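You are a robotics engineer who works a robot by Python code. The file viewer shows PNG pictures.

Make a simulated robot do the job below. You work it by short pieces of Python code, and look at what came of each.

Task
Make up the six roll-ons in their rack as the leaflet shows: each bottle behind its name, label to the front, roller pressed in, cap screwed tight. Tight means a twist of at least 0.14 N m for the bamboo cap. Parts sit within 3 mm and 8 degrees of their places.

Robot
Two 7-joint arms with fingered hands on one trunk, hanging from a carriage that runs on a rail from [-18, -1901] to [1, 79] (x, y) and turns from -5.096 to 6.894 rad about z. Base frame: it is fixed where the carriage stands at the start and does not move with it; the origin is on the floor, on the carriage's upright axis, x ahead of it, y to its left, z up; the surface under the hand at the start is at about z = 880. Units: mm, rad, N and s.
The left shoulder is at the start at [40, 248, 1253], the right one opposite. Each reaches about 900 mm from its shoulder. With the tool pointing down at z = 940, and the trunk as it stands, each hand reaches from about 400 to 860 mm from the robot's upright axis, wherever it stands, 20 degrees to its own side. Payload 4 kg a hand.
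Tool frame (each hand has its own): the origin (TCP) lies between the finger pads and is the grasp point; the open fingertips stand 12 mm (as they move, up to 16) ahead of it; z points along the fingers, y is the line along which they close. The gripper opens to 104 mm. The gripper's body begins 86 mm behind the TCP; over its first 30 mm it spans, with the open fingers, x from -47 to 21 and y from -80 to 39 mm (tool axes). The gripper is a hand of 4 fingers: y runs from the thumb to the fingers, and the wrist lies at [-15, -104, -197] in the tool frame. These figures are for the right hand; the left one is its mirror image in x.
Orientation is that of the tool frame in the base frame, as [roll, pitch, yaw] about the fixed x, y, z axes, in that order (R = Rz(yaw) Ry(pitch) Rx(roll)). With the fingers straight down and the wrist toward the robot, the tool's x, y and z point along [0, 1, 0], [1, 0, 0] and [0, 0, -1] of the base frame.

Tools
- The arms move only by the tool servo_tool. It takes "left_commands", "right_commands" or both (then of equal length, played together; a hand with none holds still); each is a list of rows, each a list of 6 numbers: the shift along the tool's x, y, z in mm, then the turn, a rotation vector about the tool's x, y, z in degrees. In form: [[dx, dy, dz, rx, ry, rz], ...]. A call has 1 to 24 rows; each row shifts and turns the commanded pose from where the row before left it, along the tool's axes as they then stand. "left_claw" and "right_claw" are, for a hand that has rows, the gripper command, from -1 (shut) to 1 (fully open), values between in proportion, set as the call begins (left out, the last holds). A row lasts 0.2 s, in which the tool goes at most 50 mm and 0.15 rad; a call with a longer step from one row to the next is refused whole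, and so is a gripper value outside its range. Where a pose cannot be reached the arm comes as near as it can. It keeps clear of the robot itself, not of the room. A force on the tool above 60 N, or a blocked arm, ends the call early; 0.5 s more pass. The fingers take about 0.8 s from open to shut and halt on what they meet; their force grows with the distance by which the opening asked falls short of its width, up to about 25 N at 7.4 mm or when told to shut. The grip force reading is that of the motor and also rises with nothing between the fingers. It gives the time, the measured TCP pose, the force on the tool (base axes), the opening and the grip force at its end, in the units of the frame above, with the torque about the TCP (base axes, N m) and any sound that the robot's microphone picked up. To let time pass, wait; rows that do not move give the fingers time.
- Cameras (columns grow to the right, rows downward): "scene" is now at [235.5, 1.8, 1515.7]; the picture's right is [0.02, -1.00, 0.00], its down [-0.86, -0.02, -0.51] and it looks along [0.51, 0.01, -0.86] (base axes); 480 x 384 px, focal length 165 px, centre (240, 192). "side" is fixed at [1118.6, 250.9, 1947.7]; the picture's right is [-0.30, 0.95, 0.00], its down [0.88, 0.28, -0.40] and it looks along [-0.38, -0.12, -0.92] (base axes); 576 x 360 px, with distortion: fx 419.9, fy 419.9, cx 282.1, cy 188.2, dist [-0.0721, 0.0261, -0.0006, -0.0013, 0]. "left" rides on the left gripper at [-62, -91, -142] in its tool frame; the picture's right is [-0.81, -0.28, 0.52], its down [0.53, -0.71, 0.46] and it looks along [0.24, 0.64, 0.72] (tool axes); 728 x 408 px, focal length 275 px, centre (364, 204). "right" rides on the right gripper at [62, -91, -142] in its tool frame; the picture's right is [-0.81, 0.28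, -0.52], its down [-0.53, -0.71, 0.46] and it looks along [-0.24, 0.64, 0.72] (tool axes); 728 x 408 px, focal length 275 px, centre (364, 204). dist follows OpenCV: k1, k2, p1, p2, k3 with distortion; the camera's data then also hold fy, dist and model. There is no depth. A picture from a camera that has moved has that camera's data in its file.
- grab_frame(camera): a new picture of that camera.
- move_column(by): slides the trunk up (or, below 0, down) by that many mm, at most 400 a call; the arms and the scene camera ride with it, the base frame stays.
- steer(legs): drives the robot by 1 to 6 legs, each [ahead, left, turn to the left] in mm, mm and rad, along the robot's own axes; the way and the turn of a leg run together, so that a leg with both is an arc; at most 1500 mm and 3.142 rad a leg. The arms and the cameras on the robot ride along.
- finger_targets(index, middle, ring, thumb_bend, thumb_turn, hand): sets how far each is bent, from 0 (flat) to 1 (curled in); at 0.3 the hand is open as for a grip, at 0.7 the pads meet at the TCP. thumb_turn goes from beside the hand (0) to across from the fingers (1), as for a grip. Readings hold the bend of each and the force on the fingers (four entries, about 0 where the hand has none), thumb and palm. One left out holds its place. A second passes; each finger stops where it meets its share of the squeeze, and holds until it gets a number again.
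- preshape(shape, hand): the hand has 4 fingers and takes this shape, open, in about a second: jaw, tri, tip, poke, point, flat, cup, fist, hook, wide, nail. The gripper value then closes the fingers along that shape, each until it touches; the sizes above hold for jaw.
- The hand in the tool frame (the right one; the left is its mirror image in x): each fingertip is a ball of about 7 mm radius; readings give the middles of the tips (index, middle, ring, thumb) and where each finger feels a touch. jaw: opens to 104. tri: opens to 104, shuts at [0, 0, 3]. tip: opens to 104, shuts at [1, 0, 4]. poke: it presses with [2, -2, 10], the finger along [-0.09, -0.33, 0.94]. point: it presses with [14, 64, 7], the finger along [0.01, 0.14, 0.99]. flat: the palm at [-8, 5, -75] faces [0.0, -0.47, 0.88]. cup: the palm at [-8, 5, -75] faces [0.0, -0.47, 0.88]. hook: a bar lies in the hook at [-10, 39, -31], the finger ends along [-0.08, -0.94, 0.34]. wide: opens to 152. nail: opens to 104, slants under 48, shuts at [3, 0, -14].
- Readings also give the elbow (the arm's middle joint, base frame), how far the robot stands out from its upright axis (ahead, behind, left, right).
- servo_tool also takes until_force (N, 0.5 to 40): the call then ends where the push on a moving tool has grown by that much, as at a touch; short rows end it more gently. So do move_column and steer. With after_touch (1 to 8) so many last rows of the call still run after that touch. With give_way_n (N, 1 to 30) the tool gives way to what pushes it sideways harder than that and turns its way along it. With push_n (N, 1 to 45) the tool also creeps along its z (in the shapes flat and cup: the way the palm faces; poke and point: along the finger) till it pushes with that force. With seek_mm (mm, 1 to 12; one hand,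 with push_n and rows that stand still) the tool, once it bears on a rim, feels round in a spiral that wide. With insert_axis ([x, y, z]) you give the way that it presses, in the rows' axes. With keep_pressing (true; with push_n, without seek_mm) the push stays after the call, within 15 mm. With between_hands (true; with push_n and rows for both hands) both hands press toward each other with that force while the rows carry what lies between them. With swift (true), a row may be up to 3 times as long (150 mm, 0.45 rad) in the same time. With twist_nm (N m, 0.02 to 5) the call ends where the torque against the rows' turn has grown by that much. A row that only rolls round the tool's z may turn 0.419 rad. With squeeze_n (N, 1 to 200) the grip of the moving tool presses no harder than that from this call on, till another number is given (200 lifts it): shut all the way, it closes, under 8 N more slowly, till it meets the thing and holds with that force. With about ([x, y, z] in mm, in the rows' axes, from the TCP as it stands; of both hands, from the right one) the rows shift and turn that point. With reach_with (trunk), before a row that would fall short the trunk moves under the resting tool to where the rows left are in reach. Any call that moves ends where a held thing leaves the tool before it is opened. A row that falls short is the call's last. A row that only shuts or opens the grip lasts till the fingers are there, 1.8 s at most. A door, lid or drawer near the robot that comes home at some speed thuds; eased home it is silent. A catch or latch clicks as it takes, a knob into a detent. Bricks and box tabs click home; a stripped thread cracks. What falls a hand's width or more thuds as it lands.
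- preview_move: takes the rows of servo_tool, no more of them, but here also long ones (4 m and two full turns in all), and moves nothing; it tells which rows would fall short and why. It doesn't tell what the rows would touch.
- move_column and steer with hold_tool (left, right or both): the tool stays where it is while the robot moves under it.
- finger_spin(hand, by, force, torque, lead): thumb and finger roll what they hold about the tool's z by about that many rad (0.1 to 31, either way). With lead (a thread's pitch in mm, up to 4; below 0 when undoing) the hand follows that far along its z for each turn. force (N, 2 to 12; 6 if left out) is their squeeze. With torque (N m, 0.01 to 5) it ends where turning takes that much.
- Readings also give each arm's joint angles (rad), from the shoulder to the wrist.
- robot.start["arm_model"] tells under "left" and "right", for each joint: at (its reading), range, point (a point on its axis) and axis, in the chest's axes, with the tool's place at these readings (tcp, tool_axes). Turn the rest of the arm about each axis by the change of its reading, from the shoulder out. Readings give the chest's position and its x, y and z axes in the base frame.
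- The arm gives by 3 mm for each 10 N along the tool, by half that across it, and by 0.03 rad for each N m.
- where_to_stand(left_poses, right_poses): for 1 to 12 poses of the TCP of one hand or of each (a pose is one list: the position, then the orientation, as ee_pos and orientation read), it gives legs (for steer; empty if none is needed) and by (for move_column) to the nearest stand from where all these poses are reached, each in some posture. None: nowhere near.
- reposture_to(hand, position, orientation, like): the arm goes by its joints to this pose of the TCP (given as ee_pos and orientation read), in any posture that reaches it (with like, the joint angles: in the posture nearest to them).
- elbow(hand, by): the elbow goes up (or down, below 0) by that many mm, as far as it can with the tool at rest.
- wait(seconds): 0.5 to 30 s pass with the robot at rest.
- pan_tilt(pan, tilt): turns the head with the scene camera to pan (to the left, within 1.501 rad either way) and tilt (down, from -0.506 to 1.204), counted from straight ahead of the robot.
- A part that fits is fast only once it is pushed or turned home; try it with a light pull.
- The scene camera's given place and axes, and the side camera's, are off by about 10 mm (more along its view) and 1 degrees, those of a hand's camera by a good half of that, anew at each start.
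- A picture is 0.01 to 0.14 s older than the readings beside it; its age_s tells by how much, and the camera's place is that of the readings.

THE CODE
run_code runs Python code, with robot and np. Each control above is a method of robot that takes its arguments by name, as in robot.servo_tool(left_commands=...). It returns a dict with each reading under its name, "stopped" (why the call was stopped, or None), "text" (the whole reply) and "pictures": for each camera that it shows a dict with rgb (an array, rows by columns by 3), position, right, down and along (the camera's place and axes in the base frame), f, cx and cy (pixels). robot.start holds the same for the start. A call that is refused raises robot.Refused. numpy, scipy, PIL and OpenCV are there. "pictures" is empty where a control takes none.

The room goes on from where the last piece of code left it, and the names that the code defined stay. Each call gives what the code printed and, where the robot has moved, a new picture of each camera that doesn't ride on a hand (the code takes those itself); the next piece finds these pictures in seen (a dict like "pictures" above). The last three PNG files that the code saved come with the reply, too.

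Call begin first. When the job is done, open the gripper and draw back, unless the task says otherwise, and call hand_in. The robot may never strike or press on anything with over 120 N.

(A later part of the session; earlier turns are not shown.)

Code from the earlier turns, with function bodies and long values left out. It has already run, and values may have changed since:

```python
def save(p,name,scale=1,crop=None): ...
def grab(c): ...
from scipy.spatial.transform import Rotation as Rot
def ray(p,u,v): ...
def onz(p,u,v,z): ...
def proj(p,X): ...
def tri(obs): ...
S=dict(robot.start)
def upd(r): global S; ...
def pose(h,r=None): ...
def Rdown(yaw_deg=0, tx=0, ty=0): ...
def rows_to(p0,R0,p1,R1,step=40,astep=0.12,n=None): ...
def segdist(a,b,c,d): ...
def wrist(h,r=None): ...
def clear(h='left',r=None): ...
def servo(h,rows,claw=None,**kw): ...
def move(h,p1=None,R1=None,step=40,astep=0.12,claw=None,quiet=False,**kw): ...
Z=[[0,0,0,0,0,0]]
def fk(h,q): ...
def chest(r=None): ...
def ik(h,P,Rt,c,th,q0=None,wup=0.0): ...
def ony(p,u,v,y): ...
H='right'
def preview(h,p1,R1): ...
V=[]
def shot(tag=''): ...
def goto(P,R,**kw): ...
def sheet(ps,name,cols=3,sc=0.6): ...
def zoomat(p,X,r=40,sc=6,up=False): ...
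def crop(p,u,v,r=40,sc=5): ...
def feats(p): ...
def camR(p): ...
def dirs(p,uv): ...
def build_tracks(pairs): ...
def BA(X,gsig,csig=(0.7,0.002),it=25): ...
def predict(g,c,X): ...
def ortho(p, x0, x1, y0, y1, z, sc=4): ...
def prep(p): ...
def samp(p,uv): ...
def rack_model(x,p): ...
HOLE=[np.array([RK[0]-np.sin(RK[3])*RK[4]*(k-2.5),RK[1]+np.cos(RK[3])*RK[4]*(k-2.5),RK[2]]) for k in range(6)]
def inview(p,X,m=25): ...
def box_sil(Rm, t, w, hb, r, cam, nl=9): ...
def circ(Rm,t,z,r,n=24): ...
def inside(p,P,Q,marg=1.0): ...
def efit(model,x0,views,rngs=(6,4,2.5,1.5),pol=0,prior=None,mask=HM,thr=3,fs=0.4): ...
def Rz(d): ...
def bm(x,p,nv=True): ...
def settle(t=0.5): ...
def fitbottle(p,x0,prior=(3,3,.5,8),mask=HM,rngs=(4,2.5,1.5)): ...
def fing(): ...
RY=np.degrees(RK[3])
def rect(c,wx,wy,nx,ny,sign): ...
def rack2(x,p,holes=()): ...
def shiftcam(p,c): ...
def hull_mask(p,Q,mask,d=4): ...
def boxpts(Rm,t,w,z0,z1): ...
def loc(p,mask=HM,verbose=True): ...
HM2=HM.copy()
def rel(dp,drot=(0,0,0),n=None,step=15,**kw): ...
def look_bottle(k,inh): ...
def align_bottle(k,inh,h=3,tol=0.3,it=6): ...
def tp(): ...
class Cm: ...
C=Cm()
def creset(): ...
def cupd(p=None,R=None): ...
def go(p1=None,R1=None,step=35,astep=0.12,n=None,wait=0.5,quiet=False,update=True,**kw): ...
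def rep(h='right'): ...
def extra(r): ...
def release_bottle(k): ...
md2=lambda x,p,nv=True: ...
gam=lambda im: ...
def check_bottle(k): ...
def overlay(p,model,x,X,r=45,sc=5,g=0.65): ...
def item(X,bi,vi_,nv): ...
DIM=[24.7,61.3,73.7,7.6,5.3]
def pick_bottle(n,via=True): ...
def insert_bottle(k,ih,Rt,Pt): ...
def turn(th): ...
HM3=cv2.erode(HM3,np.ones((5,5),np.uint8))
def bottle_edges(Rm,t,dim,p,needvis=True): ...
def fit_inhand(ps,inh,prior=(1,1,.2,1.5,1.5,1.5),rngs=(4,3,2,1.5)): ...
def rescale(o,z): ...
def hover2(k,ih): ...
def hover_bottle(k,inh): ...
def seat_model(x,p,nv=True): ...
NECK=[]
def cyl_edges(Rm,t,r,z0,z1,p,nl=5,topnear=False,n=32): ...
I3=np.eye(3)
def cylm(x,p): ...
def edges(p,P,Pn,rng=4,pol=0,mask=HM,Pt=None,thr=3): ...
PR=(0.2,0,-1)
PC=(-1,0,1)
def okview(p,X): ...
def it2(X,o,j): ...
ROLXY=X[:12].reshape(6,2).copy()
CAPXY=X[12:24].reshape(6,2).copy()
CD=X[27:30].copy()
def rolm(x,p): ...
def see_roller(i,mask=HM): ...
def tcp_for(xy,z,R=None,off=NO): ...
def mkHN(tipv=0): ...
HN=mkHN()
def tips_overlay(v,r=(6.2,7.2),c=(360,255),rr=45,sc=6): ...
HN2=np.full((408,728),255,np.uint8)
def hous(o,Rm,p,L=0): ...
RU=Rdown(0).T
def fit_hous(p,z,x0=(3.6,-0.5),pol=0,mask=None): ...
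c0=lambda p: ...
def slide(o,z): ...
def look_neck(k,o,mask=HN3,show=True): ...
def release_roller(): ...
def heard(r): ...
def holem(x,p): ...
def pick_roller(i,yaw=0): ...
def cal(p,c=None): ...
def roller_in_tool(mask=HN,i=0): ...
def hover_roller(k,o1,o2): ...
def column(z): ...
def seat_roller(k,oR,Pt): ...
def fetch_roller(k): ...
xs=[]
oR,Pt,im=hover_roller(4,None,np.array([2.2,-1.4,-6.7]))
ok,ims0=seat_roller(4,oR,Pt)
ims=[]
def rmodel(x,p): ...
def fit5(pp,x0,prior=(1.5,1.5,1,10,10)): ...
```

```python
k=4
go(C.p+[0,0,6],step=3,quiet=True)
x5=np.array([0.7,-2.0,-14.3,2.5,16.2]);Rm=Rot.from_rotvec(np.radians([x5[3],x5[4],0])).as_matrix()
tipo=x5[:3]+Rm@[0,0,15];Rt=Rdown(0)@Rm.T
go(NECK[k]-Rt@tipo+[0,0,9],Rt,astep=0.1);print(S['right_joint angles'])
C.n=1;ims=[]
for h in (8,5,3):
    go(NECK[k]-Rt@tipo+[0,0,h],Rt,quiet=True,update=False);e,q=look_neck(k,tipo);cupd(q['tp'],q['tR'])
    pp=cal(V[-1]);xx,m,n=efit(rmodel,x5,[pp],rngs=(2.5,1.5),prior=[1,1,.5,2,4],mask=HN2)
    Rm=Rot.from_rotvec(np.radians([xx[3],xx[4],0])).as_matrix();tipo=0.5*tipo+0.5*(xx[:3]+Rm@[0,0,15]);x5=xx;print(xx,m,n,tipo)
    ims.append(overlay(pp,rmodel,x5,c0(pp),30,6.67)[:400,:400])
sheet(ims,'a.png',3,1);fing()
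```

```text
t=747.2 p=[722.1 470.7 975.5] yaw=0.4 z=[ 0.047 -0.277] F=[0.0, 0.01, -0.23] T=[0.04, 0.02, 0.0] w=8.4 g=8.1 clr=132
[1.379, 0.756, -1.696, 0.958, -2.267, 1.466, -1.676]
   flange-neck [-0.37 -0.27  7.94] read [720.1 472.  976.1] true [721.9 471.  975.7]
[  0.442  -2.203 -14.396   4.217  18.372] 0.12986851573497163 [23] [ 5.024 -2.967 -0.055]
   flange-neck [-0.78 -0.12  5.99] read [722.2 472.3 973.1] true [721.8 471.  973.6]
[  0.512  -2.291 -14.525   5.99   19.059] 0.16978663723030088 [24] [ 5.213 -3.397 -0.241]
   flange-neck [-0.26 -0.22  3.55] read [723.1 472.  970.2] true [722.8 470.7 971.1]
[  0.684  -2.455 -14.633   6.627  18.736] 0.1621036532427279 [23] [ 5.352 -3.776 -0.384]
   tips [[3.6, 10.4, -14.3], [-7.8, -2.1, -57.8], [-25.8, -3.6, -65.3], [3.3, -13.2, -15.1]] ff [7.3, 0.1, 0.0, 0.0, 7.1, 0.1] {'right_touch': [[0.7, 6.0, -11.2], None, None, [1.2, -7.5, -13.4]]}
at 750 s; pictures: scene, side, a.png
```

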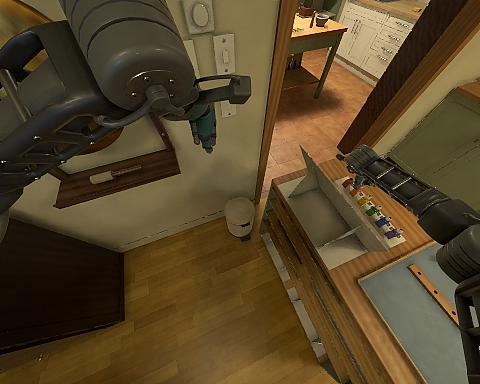

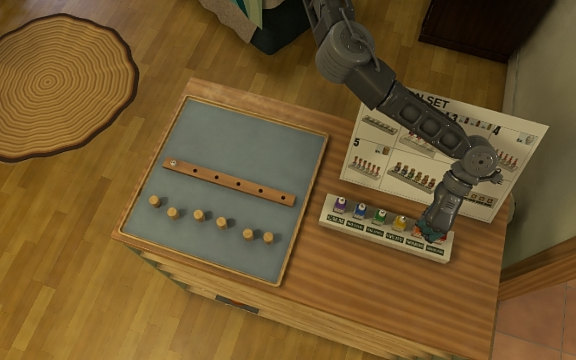

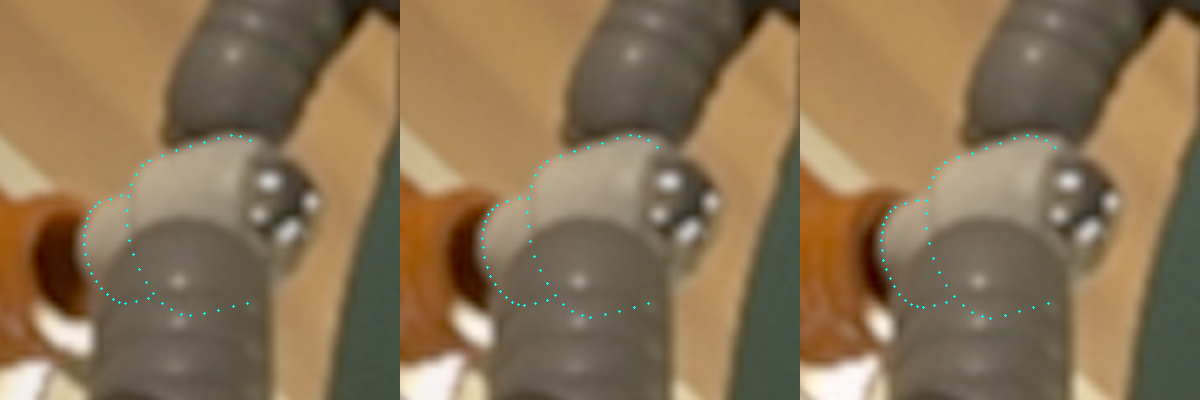

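```python
def rmodelL(x,p):
    Rm=Rot.from_rotvec(np.radians([x[3],x[4],0])).as_matrix()@RU
    o=np.array(x[:3])-Rm@[0,0,7.5]
    P,N,T,v=hous(o,Rm,p,x[5]);uv=proj(p,P);c=uv.mean(0);return P,N,T,v&(uv[:,0]<c[0]+12)
ps=[cal(v) for v in V[-3:]]
xx,m,n=efit(rmodelL,[0.5,-2,-14.3,1,19,8],ps,rngs=(2.5,1.5,1.5),prior=[1,1,.3,.7,4,1],mask=HN2);print(xx,m,n)
Rm=Rot.from_rotvec(np.radians([xx[3],xx[4],0])).as_matrix();tipo=xx[:3]+Rm@[0,0,7.5+xx[5]];print(tipo)
a0=overlay(ps[-1],rmodelL,xx,c0(ps[-1]),30,8)
Rt=Rdown(0)@Rm.T
for h in (4,2.5):
    go(NECK[k]-Rt@tipo+[0,0,h],Rt,quiet=True,update=False);e,q=look_neck(k,tipo);cupd(q['tp'],q['tR'])
r=go(NECK[k]-Rt@tipo+[0,0,-10],Rt,step=1,until_force=1.8);print(heard(r));e,q=look_neck(k,tipo);fing()
pp=cal(V[-1]);sheet([a0,overlay(pp,rmodelL,xx,c0(pp),30,8)],'a.png',2,1)
```

```text
[  0.527  -2.115 -14.322   0.802  13.427   9.095] 0.1271412985625162 [23, 23, 23]
[ 4.38  -2.345  1.817]
   flange-neck [-0.33  0.27  4.01] read [722.4 473.8 973.3] true [721.6 472.4 973. ]
   flange-neck [ 0.8  -0.07  2.68] read [722.3 473.1 972. ] true [722.8 472.1 971.7]
   STOP stopped in row 13 (right hand): the force on the tool changed by as much as was asked; the commanded pose now lies on the row's line, as far along as the tool got
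t=755.9 p=[723.9 472.1 962. ] yaw=0.3 z=[ 0.014 -0.239] F=[-0.1, -0.64, 1.27] T=[-0.01, -0.06, 0.01] w=8.4 g=8.1 clr=132
[]
   flange-neck [ 1.22 -0.06 -8.15] read [723.9 472.1 962. ] true [723.2 472.1 960.9]
   tips [[3.6, 10.4, -14.3], [-7.8, -2.1, -57.8], [-25.8, -3.6, -65.3], [2.9, -14.2, -15.2]] ff [6.8, 0.0, 0.0, 0.0, 6.8, 0.1] {'right_touch': [[1.1, 5.0, -10.8], None, None, [2.3, -7.4, -13.9]]}
at 756 s; pictures: scene, side, a.png
```

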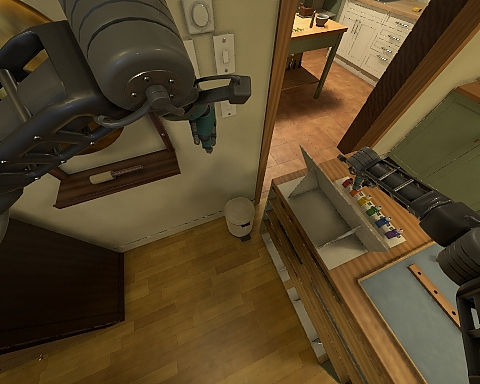

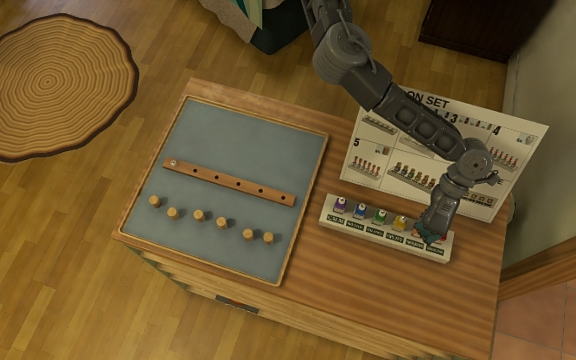

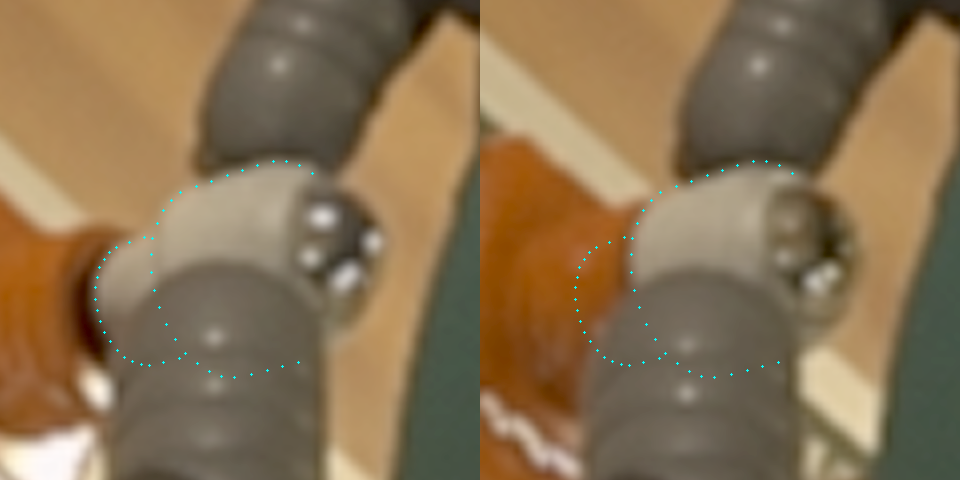

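```python
r=go(C.p+[-0.5,0,-5],step=1,until_force=6);print(heard(r));e,q=look_neck(k,tipo);fing()
pp=cal(V[-1]);save(overlay(pp,rmodelL,xx,c0(pp),35,8),'a.png')
```

```text
STOP stopped in row 6 (right hand): the force on the tool changed by as much as was asked; the commanded pose now lies on the row's line, as far along as the tool got
t=758.4 p=[722.6 472.1 960.4] yaw=0.3 z=[ 0.014 -0.239] F=[-0.76, 0.01, 1.45] T=[-0.03, -0.02, 0.01] w=8.5 g=7.8 clr=131
['heard: snap']
   flange-neck [ 1.2  -0.11 -8.69] read [722.6 472.1 960.4] true [723.2 472.  960.3]
   tips [[3.6, 10.4, -14.3], [-7.8, -2.1, -57.8], [-25.8, -3.6, -65.3], [1.9, -14.4, -14.3]] ff [7.3, 0.0, 0.0, 0.1, 7.8, 0.0] {'right_touch': [[0.0, 4.8, -10.2], None, None, [0.8, -9.0, -13.1]]}
at 758 s; pictures: scene, side, a.png
```

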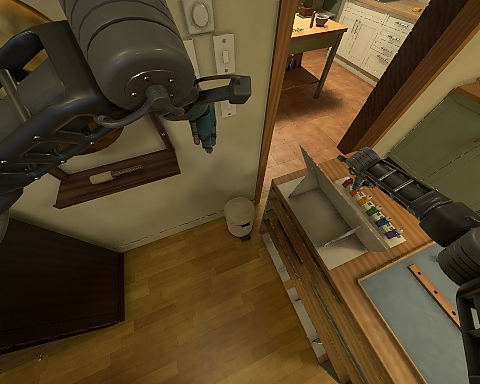

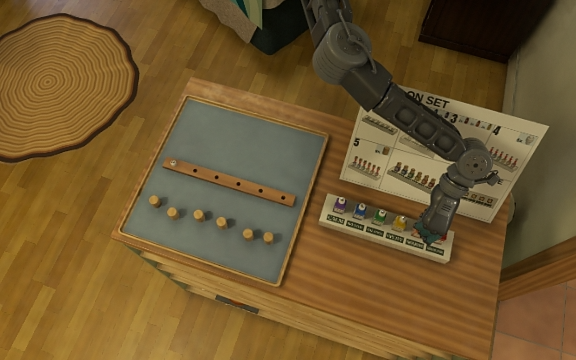

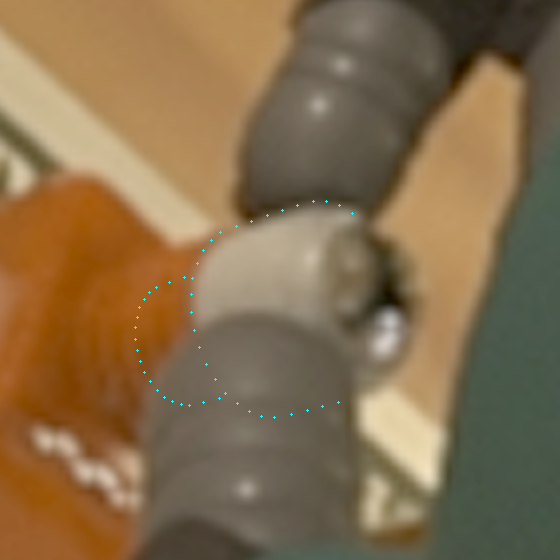

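```python
x=np.r_[NECK[k]-[0,0,DIM[2]],RY]
r=go(C.p+[0,0,5],step=2,wait=1.5);e,q=look_neck(k,tipo);a1=overlay(q,seat_model,x,NECK[k]-[0,0,10],40,5)
r=go(C.p+[0,0,-9],step=1.5,until_force=3)
release_roller();go(C.p,Rdown(0),quiet=True)
NO=np.array([3.9,-0.5,0])
def pick_roller(i,yaw=0):
    xy=ROLXY[i]
    servo(H,Z*3,-0.62)
    go(tcp_for(xy,990),Rdown(yaw),quiet=True)
    go(tcp_for(xy,935),Rdown(yaw),quiet=True)
    est=[]
    for z in (926,919,912):
        go(tcp_for(xy,z),quiet=True);p=cal(shot('r'))
        x,m,n=efit(rolm,xy,[p],rngs=(5,2.5,1.5),pol=PR,prior=[3,3],mask=HN2);est.append(x);print('   seen',np.round(x-xy,2),round(m,2),n)
    d=np.mean(est,0)-xy;assert np.abs(d).max()<4
    xy=xy+0.8*d;ROLXY[i]=xy
    go(tcp_for(xy,904),quiet=True);print('   q',S['right_joint angles'])
    r=go(tcp_for(xy,887),step=1.5,until_force=1.8);fing();assert r['stopped'] and pose(H)[0][2]<893
    def rit():
        p=cal(shot('r'));p0,R0=pose(H,p['S'])
        def md(x,p):
            P,N,T,v=hous(np.r_[x,-7.6],RU,p);return P,N,T,v
        x,m,n=efit(md,[3.9,-1],[p],rngs=(5,2.5,1.5),pol=PR,prior=[3,3],mask=HN);print('   in tool',x,round(m,2),n);return x
    o=rit()
    for t in range(4):
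        if abs(o[0]-4.1)<0.7 and abs(o[1]+1.2)<1.5: break
        go(C.p+[0,0,2.5]+0.8*C.R@[o[0]-4.1,o[1]+1.2,0],quiet=True,update=False);r=go(C.p+[0,0,-7],step=1.5,until_force=1.8,quiet=True);o=rit()
    r=servo(H,Z*3,-1,squeeze_n=5,push_n=2);r=servo(H,Z*3,-1,squeeze_n=8);rep();fing()
    pg=cal(shot('r'));creset();zg=pose(H)[0][2]
    assert S['right_gripper_width']<12.5 and zg<892,'bad grip'
    og,m,n=fit_hous(pg,-7.8)
    go(C.p+[0,0,16],step=4,quiet=True);go(C.p+[0,0,40],step=15);fing()
    pl=cal(shot('r'));ol,m,n=fit_hous(pl,-6.7,slide(og,-6.7)[:2]);print('   og',og,'ol',ol)
    x5,m,n=efit(rmodelL,[*ol[:2],-14.2,0,0,8.7],[pl],rngs=(3,2,1.5),prior=[1,1,.5,2,5,.1],mask=HN2);print('   5dof',x5)
    return slide(og,-6.7),ol,[overlay(pg,lambda x,p:hous(og,RU,p),None,c0(pg),25,8),overlay(pl,rmodelL,x5,c0(pl),25,8)]
go([730,160,1010],Rdown(0),quiet=True);turn(0.75);column(1270)
o1,o2,ims=pick_roller(5,-5)
sheet([a1]+ims,'a.png',3,1)
```

```text
t=760.6 p=[723.3 471.2 963. ] yaw=0.3 z=[ 0.014 -0.239] F=[0.06, 0.01, -0.74] T=[0.0, 0.0, 0.0] w=8.2 g=8.4 clr=133
   flange-neck [ 0.35 -0.57 -5.17] read [723.3 471.2 963. ] true [722.3 471.6 963.8]
   STOP stopped in row 5 (right hand): the force on the tool changed by as much as was asked; the commanded pose now lies on the row's line, as far along as the tool got
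t=762.7 p=[722.7 473.2 960.5] yaw=0.3 z=[ 0.014 -0.239] F=[0.04, -0.15, 0.78] T=[0.02, -0.02, 0.02] w=8.6 g=8.1 clr=130
t=767.1 p=[ 723.   472.2 1009.6] yaw=0.4 z=[ 0.014 -0.238] F=[-0.21, 0.0, 0.05] T=[-0.01, 0.02, 0.03] w=24.5 g=0.0 clr=156
turn None [1.9, 74.2, 0.744] [0.9, 72.4, 1314.4]
t=776.1 p=[ 727.6  157.9 1010.8] yaw=-0.4 z=[0.001 0.003] F=[-0.1, -0.2, -0.09] T=[0.02, -0.01, 0.0] w=24.5 g=0.0 clr=213
column None [-0.2, 70.5, 1270.8] [1.321, 1.159, -1.431, 1.733, -2.323, 1.365, -1.723]
   seen [-1.8   1.26] 0.11 [27]
   seen [0.71 1.8 ] 0.12 [23]
   seen [-1.05 -0.1 ] 0.1 [20]
   q [1.196, 1.89, -1.773, 1.803, -2.342, 0.632, -1.862]
   STOP stopped in row 12 (right hand): the force on the tool changed by as much as was asked; the commanded pose now lies on the row's line, as far along as the tool got
t=791.5 p=[ 722.2 -202.4  891. ] yaw=-4.8 z=[ 0.005 -0.   ] F=[0.26, -0.42, 1.78] T=[0.01, 0.04, -0.01] w=19.8 g=0.1 clr=494
   tips [[3.2, 17.3, -14.5], [-9.3, -3.7, -47.6], [-24.8, -6.4, -55.5], [2.6, -17.6, -14.7]] ff [2.1, 0.1, 0.0, 0.0, 0.0, 0.1] {'right_touch': [[5.5, 12.3, -5.2], None, None, None]}
   in tool [ 1.205 -1.228] 0.14 [25]
   STOP stopped in row 5 (right hand): the force on the tool changed by as much as was asked; the commanded pose now lies on the row's line, as far along as the tool got
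   in tool [ 3.565 -0.762] 0.21 [29]
t=796.8 p=[ 723.3 -205.2  890.6] yaw=-4.7 z=[ 0.006 -0.002] F=[0.12, 0.83, 1.93] T=[0.02, -0.02, -0.01] w=10.1 g=8.1 clr=496
   tips [[2.9, 10.7, -14.4], [-9.5, -1.9, -58.2], [-25.2, -4.1, -64.9], [2.9, -14.0, -17.3]] ff [10.1, 0.0, 0.1, 0.0, 7.8, 0.1] {'right_touch': [[2.9, 7.4, -11.3], None, None, [1.4, -8.4, -13.9]]}
t=799.9 p=[ 722.8 -206.2  945.2] yaw=-4.7 z=[ 0.004 -0.002] F=[0.02, -0.15, 0.11] T=[0.0, -0.02, 0.01] w=10.1 g=7.9 clr=494
   tips [[2.4, 12.2, -13.3], [-8.6, -1.7, -58.8], [-25.2, -4.1, -64.9], [2.9, -13.2, -16.1]] ff [7.5, 0.0, 0.0, 0.0, 7.4, 0.0] {'right_touch': [[2.9, 7.3, -11.8], None, None, [2.5, -8.0, -13.5]]}
   og [ 4.099 -1.9   -7.8  ] ol [ 3.561 -0.953 -6.7  ]
   5dof [  3.602  -0.938 -14.301  -1.242  -0.787   8.689]
at 800 s; pictures: scene, side, a.png
```

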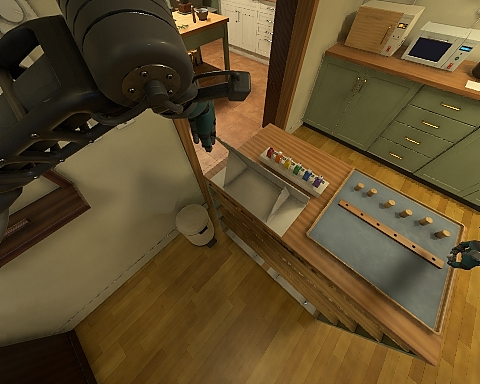

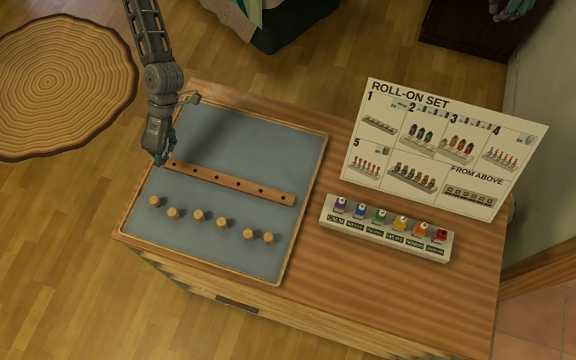

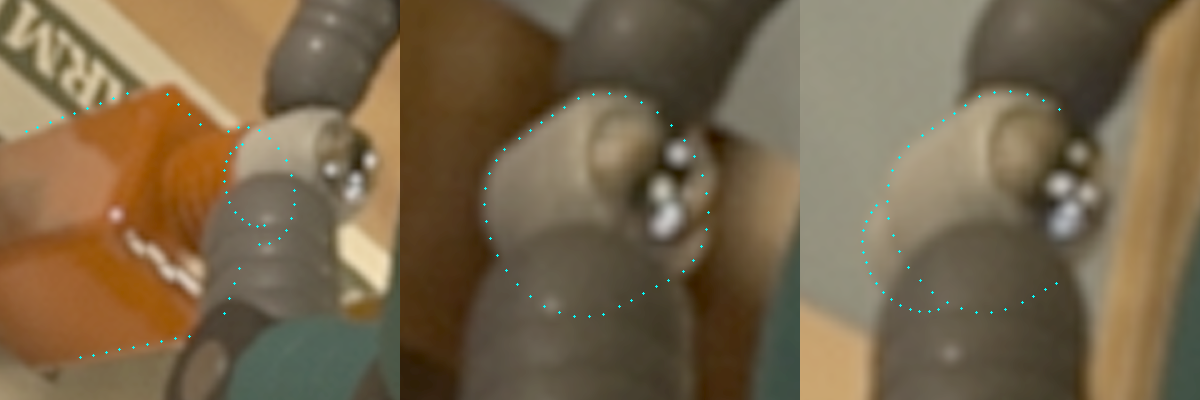

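```python
go([*C.p[:2],1010],quiet=True);go([730,160,1010],Rdown(0),quiet=True);column(1325)
oR,Pt,im=hover_roller(5,None,o2);rep()
pp=cal(V[-2]);x5,m,n=efit(rmodelL,[*oR[:2],-14.2,0,0,8.7],[pp,cal(V[-1])],rngs=(3,2,1.5),prior=[1,1,.5,2,5,.1],mask=HN2);print(x5,m,n)
ims=[im,overlay(pp,rmodelL,x5,c0(pp),25,8)]
if np.abs(x5[3:5]).max()<4:
    ok,ims0=seat_roller(5,oR,Pt);print(ok);ims+=ims0
sheet(ims,'a.png',4,0.85)
```

```text
column None [1.0, 71.8, 1321.3] [1.225, 1.121, -1.428, 1.665, -2.375, 1.285, -1.7]
turn None [2.8, 72.2, 1.278] [0.2, 71.8, 1325.2]
t=814.0 p=[ 732.   154.9 1008.7] yaw=-0.7 z=[-0.006  0.001] F=[0.27, -0.18, -0.13] T=[-0.02, 0.02, -0.03] w=9.0 g=7.7 clr=218
   flange-neck [-0.54 -0.36 26.42] read [718.7 523.1 986. ] true [720.2 523.1 985.7]
   flange-neck [ 0.05 -0.62 17.82] read [719.5 522.2 976.3] true [720.8 522.8 977.1]
   flange-neck [-0.12 -3.31 13.8 ] read [720.3 523.8 972.4] true [720.6 520.2 973.1]
   flange-neck [ 0.04 -2.5  11.15] read [721.  524.5 969.7] true [720.8 521.  970.5]
   in-hand [[4.1, -1.7], [4.0, -1.5], [4.0, -1.5], [4.1, -1.6]]
t=821.4 p=[721.  524.5 969.7] yaw=0.3 z=[-0.002 -0.002] F=[0.0, 0.07, -0.01] T=[0.0, 0.0, 0.04] w=8.8 g=7.8 clr=137
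[  4.134  -1.693 -14.272  -1.19   -0.647   8.683] 0.10083645890672806 [20, 20]
   STOP stopped in row 9 (right hand): the force on the tool changed by as much as was asked; the commanded pose now lies on the row's line, as far along as the tool got
t=824.4 p=[721.9 525.6 960.3] yaw=0.3 z=[ 0.001 -0.002] F=[-0.16, -0.06, 0.68] T=[-0.03, -0.01, -0.02] w=9.0 g=8.1 clr=130
    ['heard: snap']
   flange-neck [1.85 1.52 0.49] read [721.9 525.6 960.3] true [723.3 524.5 959.8]
   STOP stopped in row 5 (right hand): the force on the tool changed by as much as was asked; the commanded pose now lies on the row's line, as far along as the tool got
t=827.2 p=[722.3 525.5 960.3] yaw=0.2 z=[0.005 0.001] F=[-0.08, -0.1, 1.01] T=[0.0, 0.02, -0.02] w=8.5 g=12.1 clr=130
    ['heard: snap']
   flange-neck [2.24 1.33 0.48] read [722.3 525.5 960.3] true [723.6 524.3 959.8]
t=829.5 p=[723.3 524.9 963.2] yaw=0.2 z=[0.005 0.001] F=[0.35, 0.09, -0.72] T=[0.01, -0.03, -0.01] w=8.1 g=12.0 clr=132
   flange-neck [1.27 1.41 4.86] read [723.3 524.9 963.2] true [722.7 524.4 964.2]
   STOP stopped in row 5 (right hand): the force on the tool changed by as much as was asked; the commanded pose now lies on the row's line, as far along as the tool got
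t=831.5 p=[722.  524.1 959.7] yaw=0.2 z=[0.005 0.001] F=[0.12, -0.72, 0.29] T=[-0.01, -0.03, -0.03] w=7.8 g=12.6 clr=133
True
at 832 s; pictures: scene, side, a.png
```

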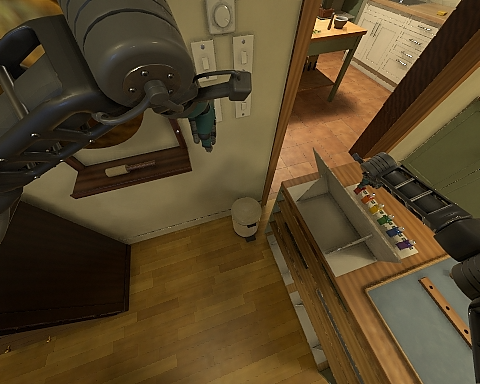

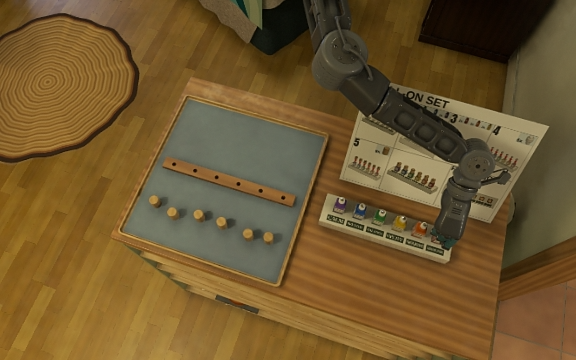

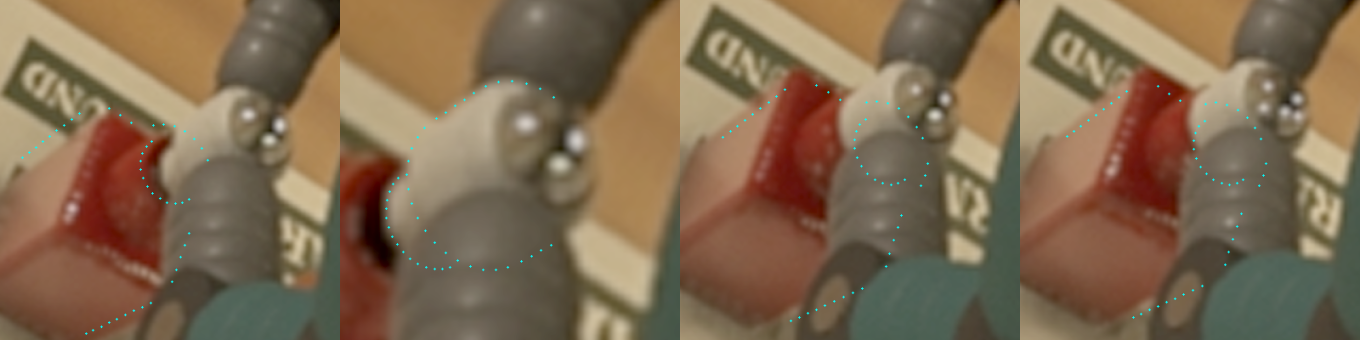

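```python
release_roller();go(C.p+[0,0,25],quiet=True)
upd(robot.preshape(shape='tip',hand='right'));servo(H,Z*4,-0.3)
STACKH=62;NV=[]
for P,yw in [([735,500,1025],20),([760,440,1025],0),([720,400,1025],40),([770,350,1025],10),([720,300,1020],10),([770,250,1025],20),([715,200,1020],10),([690,230,1025],35),([700,160,1000],0)]:
    go(P,Rdown(yw),quiet=True);q=loc(cal(shot('neck')));NV.append(q)
def rol_on(x,p):
    P,N,T,v=cyl_edges(I3,np.r_[x[:2],0],7.6,x[2],x[2]+8.3,p);return P,N,T,v
ims=[]
for k in range(6):
    vs=[q for q in NV if inview(q,HOLE[k]+[0,0,55],15)]
    x,m,n=efit(seat_model,[*HOLE[k][:2],892.3,RY],vs,rngs=(3,2,1.5),prior=[2,2,2,3]) if False else (None,0,0)
    def sm(x,p,nv=True):
        P,N,T,v=seat_model(x,p,nv);v=v.copy();v[-48:]=False
        if nv: v&=~inside(p,P,np.vstack([circ(I3,np.r_[x[:2],0],z,8)[0] for z in (955,977)]),1.5)
        return P,N,T,v
    x,m,n=efit(sm,[*HOLE[k][:2],892.3,RY],vs,rngs=(3,2,1.5),prior=[2,2,2,3])
    xr,mr,nr=efit(rol_on,[*x[:2],966.1],vs,rngs=(2,1.5),prior=[1,1,1],pol=(-0.3,-0.3,-0.5))
    print(k,'bottle',x[:3]-HOLE[k],round(x[3]-RY,1),round(m,2),'roller',xr-np.r_[HOLE[k][:2],0],round(mr,2))
    NECK[k]=np.r_[(x[:2]+xr[:2])/2,966.1]
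    vs.sort(key=lambda q:-np.linalg.norm((q['position']-NECK[k])[:2])/(q['position']-NECK[k])[2]*(np.linalg.norm(q['position']-NECK[k])<290));ims.append(overlay(vs[0],rol_on,xr,NECK[k]-[0,0,5],33.34,6)[:400,:400])
sheet(ims,'a.png',3,1);save(NV[-2],'b.png',1.5)
```

```text
t=835.8 p=[ 723.7  525.5 1007.7] yaw=0.2 z=[0.003 0.001] F=[0.22, 0.13, -0.02] T=[0.04, -0.02, 0.01] w=24.1 g=0.0 clr=154
   loc [-0.58  0.88 -0.8   0.3   0.12  1.85] med 0.1 63
   loc [-0.29 -0.06 -1.23  2.57 -0.04  0.7 ] med 0.08 151
   loc [-0.1   0.55 -0.12  0.3   0.12  1.07] med 0.07 67
   loc [-0.07 -0.24 -0.15  0.14  0.81 -0.66] med 0.09 173
   loc [ 0.36  0.53 -0.44  0.12  0.48  2.24] med 0.07 94
   loc [ 0.87  0.02 -0.17  0.24 -0.34  0.76] med 0.08 169
   loc [ 0.27 -0.08 -0.2  -0.05 -0.2   0.62] med 0.07 76
   loc [ 0.38  0.29  0.18 -0.22 -0.62  0.55] med 0.08 71
   loc [-0.44 -0.03 -1.63 -0.16  0.17 -2.16] med 0.07 60
0 bottle [ -0.179   0.594 -21.78 ] 1.0 0.22 roller [ -0.823   0.771 966.545] 0.18
1 bottle [ -0.472   0.414 -23.394] 0.1 0.35 roller [ -0.499   0.593 966.492] 0.2
2 bottle [ -0.35   -0.199 -24.098] -4.7 0.28 roller [ -0.179  -0.083 966.591] 0.2
3 bottle [ -0.988   0.617 -22.959] 0.1 0.24 roller [ -0.624   0.658 967.027] 0.19
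4 bottle [ -0.874   0.593 -23.127] -0.1 0.18 roller [ -0.502   0.531 966.725] 0.22
5 bottle [ -0.574  -0.048 -23.532] 2.1 0.27 roller [ -0.403  -0.102 966.681] 0.25
at 856 s; pictures: scene, side, a.png, b.png
```

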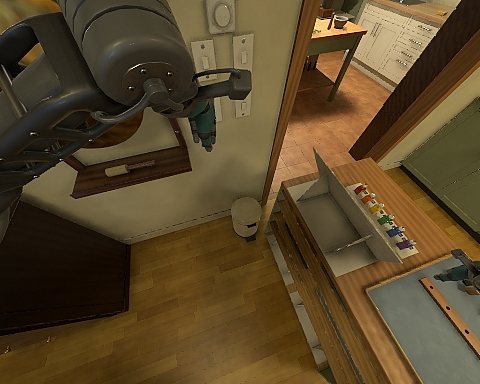

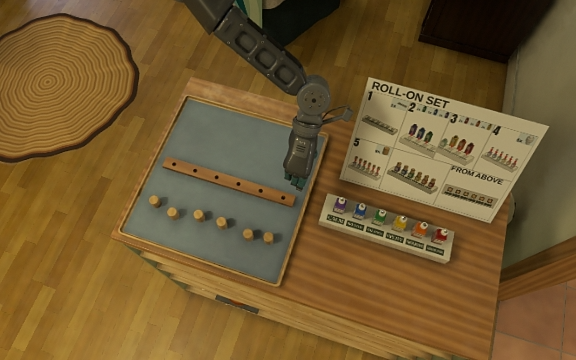

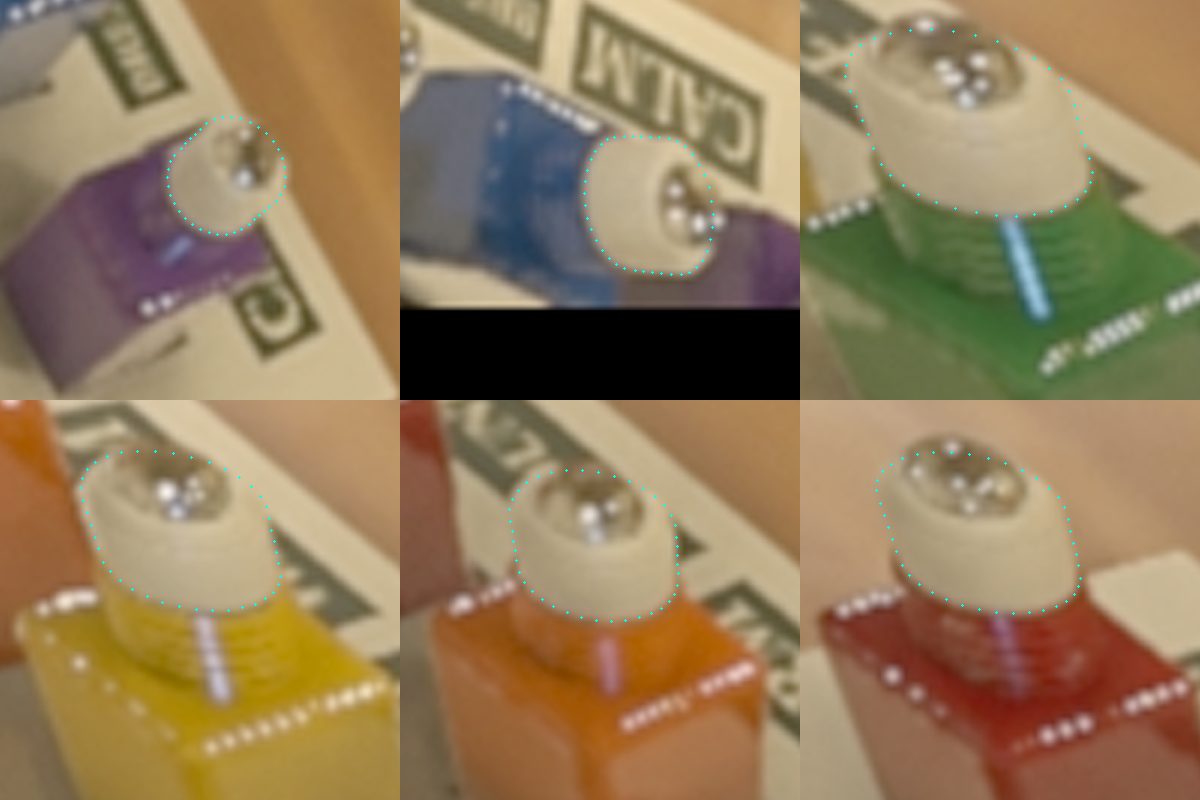

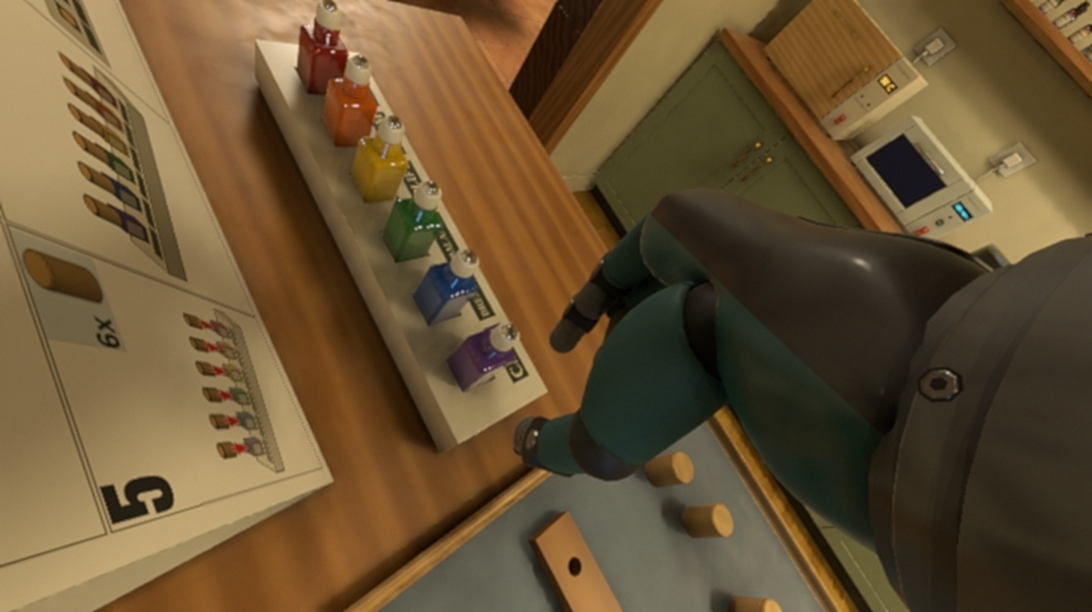

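```python
go([730,160,1020],Rdown(5),quiet=True);turn(0.9);column(1300)
upd(robot.preshape(shape='tri',hand='right'));servo(H,Z*4,-0.15,squeeze_n=14)
def capm(x,p): return cyl_edges(I3,np.r_[x[:2],0],*CD,p)
def cap_in(x,p):
    p0,R0=pose(H,p['S']);Rm=Rot.from_rotvec(np.radians([x[3],x[4],0])).as_matrix()@RU
    return cyl_edges(R0@Rm,p0+R0@np.array(x[:3]),CD[0],-20,CD[2]-CD[1]-20,p,nl=10)
def pick_cap(i,yaw=10):
    xy=CAPXY[i];CO=np.array([0.9,-1.0,0])
    go(tcp_for(xy,1000,Rdown(yaw),CO),Rdown(yaw),quiet=True);est=[]
    for z in (965,950,938):
        go(tcp_for(xy,z,None,CO),quiet=True);p=cal(shot('c'))
        x,m,n=efit(capm,xy,[p],rngs=(5,2.5,1.5),pol=PC,prior=[3,3],mask=HM2);est.append(x);print('   seen',np.round(x-xy,2),round(m,2),n)
    i0=overlay(p,capm,x,np.r_[x,905],40,5)
    d=np.mean(est,0)-xy;assert np.abs(d).max()<4;xy=xy+0.6*d
    r=go(tcp_for(xy,909,None,CO),step=8,until_force=3);assert not r['stopped'];print('   q',S['right_joint angles'])
    servo(H,Z*3,-1,squeeze_n=5);servo(H,Z*3,-1,squeeze_n=14);rep();fing()
    pg=cal(shot('c'));zg=(pose(H)[0][2]+C.p[2]+pose(H,pg['S'])[0][2])/3;z20=zg-CD[1]-20
    xg,m,n=efit(cap_in,[0.9,-1.5,z20,0,0],[pg],rngs=(4,2.5,1.5),pol=PC,prior=[2,2,.1,.1,.1],mask=HM3);print('   grasp',xg,round(m,2),n)
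    go(C.p+[0,0,12],step=6,wait=0,quiet=True);go(C.p+[0,0,40],step=20)
    pl=cal(shot('c'));xl,m,n=efit(cap_in,xg,[pl],rngs=(3,2,1.5),pol=PC,prior=[1,1,.1,2,2],mask=HM3);print('   lifted',xl,round(m,2),n);fing()
    cc=lambda p:pose(H,p['S'])[0]+pose(H,p['S'])[1]@[0,0,5]
    return xl,[i0,overlay(pg,cap_in,xg,cc(pg),40,5),overlay(pl,cap_in,xl,cc(pl),40,5)]
xl,ims=pick_cap(0);sheet(ims,'a.png',3,1)
```

```text
turn None [3.2, 77.1, 0.903] [1.6, 71.1, 1321.9]
t=861.1 p=[ 729.4  161.1 1021.5] yaw=4.9 z=[-0.001  0.008] F=[0.3, 0.13, -0.13] T=[0.03, -0.02, 0.02] w=37.1 g=0.2 clr=224
column None [1.7, 72.1, 1301.6] [1.124, 1.431, -1.309, 1.855, -2.323, 1.241, -1.74]
   seen [-1.93 -0.78] 0.07 [31]
   seen [-1.83 -0.59] 0.11 [30]
   seen [-2.41 -0.14] 0.15 [27]
t=873.0 p=[847.1 116.4 909.4] yaw=9.8 z=[-0.002  0.001] F=[-0.37, -0.46, 0.05] T=[0.0, 0.02, -0.03] w=43.2 g=0.1 clr=331
   q [1.061, 1.283, -1.445, 1.297, -2.227, 0.778, -2.044]
t=876.0 p=[847.  116.4 909.4] yaw=9.8 z=[-0.002  0.001] F=[-0.12, 0.1, 0.04] T=[0.01, 0.0, 0.01] w=16.6 g=13.5 clr=331
   tips [[8.3, 14.5, 3.4], [-8.6, 14.6, 4.3], [-25.3, -4.2, -64.1], [0.5, -16.6, 3.4]] ff [6.5, 5.6, 0.0, 0.0, 12.0, 0.0] {'right_touch': [[6.3, 10.8, 4.2], [-6.5, 10.8, 4.1], None, [0.7, -10.8, 2.8]]}
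   grasp [ 1.708  0.325  3.582  0.055 -0.06 ] 0.3 [28]
t=878.2 p=[846.9 115.6 961.3] yaw=9.8 z=[-0.002  0.001] F=[-0.21, -0.11, 0.3] T=[0.02, 0.02, -0.03] w=16.5 g=14.2 clr=335
   lifted [ 1.542  0.23   3.577  2.19  -0.991] 0.12 [27]
   tips [[8.3, 14.5, 3.4], [-9.1, 16.1, 3.2], [-25.3, -4.2, -64.1], [0.5, -16.6, 3.4]] ff [7.8, 6.6, 0.0, 0.0, 13.3, 0.0] {'right_touch': [[5.5, 10.3, 3.5], [-6.9, 11.9, 3.8], None, [-0.6, -11.5, 3.2]]}
at 878 s; pictures: scene, side, a.png
```

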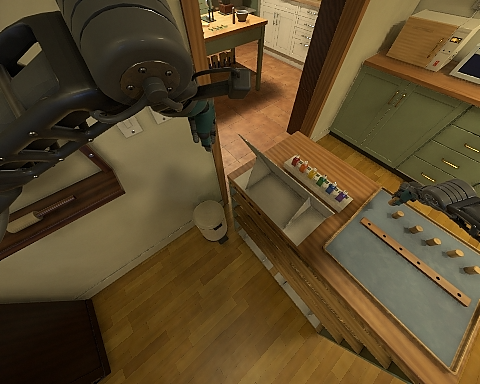

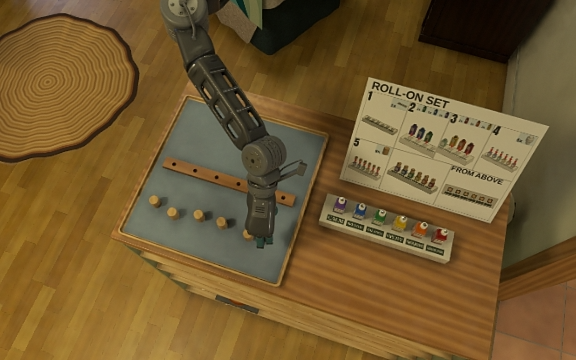

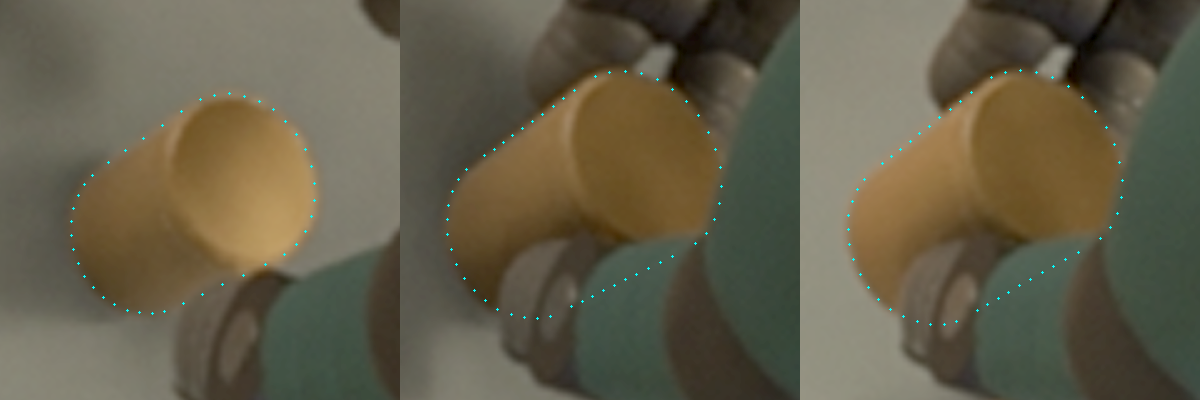

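```python
def cap_tip(x):
    Rm=Rot.from_rotvec(np.radians([x[3],x[4],0])).as_matrix();return np.array(x[:3])+Rm@[0,0,20],Rm
def look_cap(k,o):
    p=cal(shot('n'));p0,R0=pose(H,p['S'])
    m=hull_mask(p,boxpts(I3,p0+R0@o,26,0,32),HM2,3);q=loc(p,m,False)
    if np.linalg.norm(q['tp']-p0)>2.3: print('   (loc rejected)',q['tp']-p0);q=p;q['tp']=p0;q['tR']=R0
    e=q['tp']+q['tR']@o-NECK[k];print('   rim-neck',np.round(e,2),'read',pose(H)[0],'true',np.round(q['tp'],1));return e,q
def hover_cap(k,xl,yaw=55,th=1.1):
    go([*C.p[:2],1040],quiet=True);go([770,150,1045],Rdown(20),quiet=True);turn(th);column(1320)
    o,Rm=cap_tip(xl*[1,1,1,.6,.6]);Rt=Rdown(yaw)@Rm.T
    go(NECK[k]-Rt@o+[0,0,55],Rt,quiet=True);C.n=1;xs=[]
    for h in (36,26,20,17):
        go(NECK[k]-Rt@o+[0,0,h],Rt,quiet=True,update=False);e,q=look_cap(k,o);cupd((2*q['tp']+pose(H)[0])/3,q['tR'])
        xs.append(efit(cap_in,xl,[cal(V[-1])],rngs=(2,1.5),prior=[1,1,.1,1,1],mask=HM3)[0])
    print(np.round(xs,1).tolist());rep();print(S['right_joint angles'],S.get("right joints allow a turn about the tool's z of"))
    return o,Rt,overlay(q,lambda x,p:rol_on(x,p),[*NECK[k][:2],966.6],NECK[k]+[0,0,15],50,6)
o,Rt,im=hover_cap(0,xl);save(im,'a.png')
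```

```text
turn None [1.1, 71.4, 1.103] [1.0, 69.5, 1297.2]
t=884.1 p=[ 770.6  152.8 1045.6] yaw=20.5 z=[ 0.004 -0.005] F=[-0.12, 0.25, 0.03] T=[0.0, 0.01, -0.01] w=16.0 g=14.5 clr=288
column None [1.1, 71.4, 1319.9] [1.077, 1.824, -1.382, 1.848, -2.129, 0.862, -2.061]
   rim-neck [ 0.88  0.14 35.74] read [ 717.   265.3 1025.6] true [ 718.6  267.2 1025.4]
   rim-neck [ 0.17  0.39 26.11] read [ 717.9  266.2 1015.7] true [ 717.9  267.5 1015.8]
   rim-neck [ 0.    0.57 20.3 ] read [ 717.7  266.  1009.5] true [ 717.8  267.7 1010. ]
   rim-neck [ 0.72  0.48 16.16] read [ 718.2  266.4 1004.7] true [ 718.2  267.5 1005.8]
[[1.4, 0.3, 3.6, 3.5, 0.3], [1.3, 0.4, 3.6, 2.9, 0.1], [1.3, 0.4, 3.6, 3.0, -0.0], [1.4, 0.4, 3.6, 2.4, -0.7]]
t=892.5 p=[ 718.2  266.4 1004.7] yaw=54.9 z=[0.013 0.025] F=[-0.05, 0.1, -0.06] T=[-0.01, 0.0, 0.0] w=16.0 g=13.9 clr=238
[1.002, 1.628, -1.346, 1.775, -1.939, 0.602, -2.625] None
at 893 s; pictures: scene, side, a.png
```

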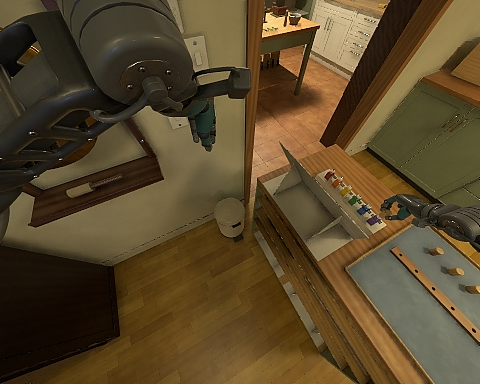

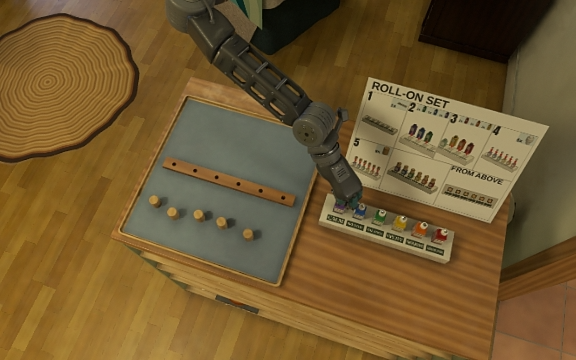

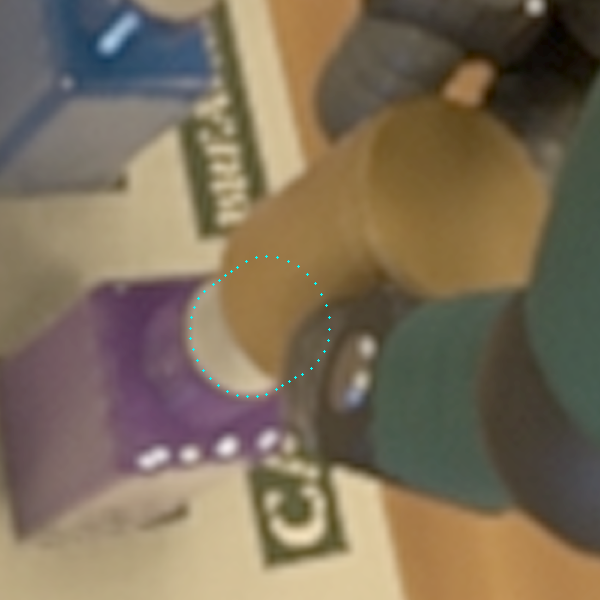

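```python
k=0
r=go(NECK[k]-Rt@o+[0,0,-13],Rt,step=2,until_force=2.5);print(heard(r));e,q=look_cap(k,o);fing()
x2=efit(cap_in,xl,[cal(V[-1])],rngs=(3,2,1.5),prior=[1,1,.1,3,3],mask=HM3)[0];print(x2)
pp=cal(V[-1]);save(overlay(pp,cap_in,x2,pose(H)[0]+[0,0,-15],50,7),'a.png')
```

```text
STOP stopped in row 13 (right hand): the force on the tool changed by as much as was asked; the commanded pose now lies on the row's line, as far along as the tool got
t=896.1 p=[717.3 266.5 985.9] yaw=54.9 z=[0.013 0.025] F=[-0.04, -0.91, 1.03] T=[-0.01, 0.01, -0.02] w=16.6 g=13.8 clr=233
[]
   rim-neck [ 0.67  1.07 -3.5 ] read [717.3 266.5 985.9] true [718.2 268.1 986.2]
   tips [[8.3, 14.5, 3.4], [-10.5, 15.2, 4.4], [-25.3, -4.2, -64.1], [-0.5, -16.3, 2.6]] ff [7.3, 7.1, 0.1, 0.0, 14.1, 0.0] {'right_touch': [[5.8, 11.8, 3.8], [-7.0, 11.3, 3.3], None, [0.7, -11.3, 3.1]]}
[1.09  0.392 3.562 3.896 0.805]
at 896 s; pictures: scene, side, a.png
```

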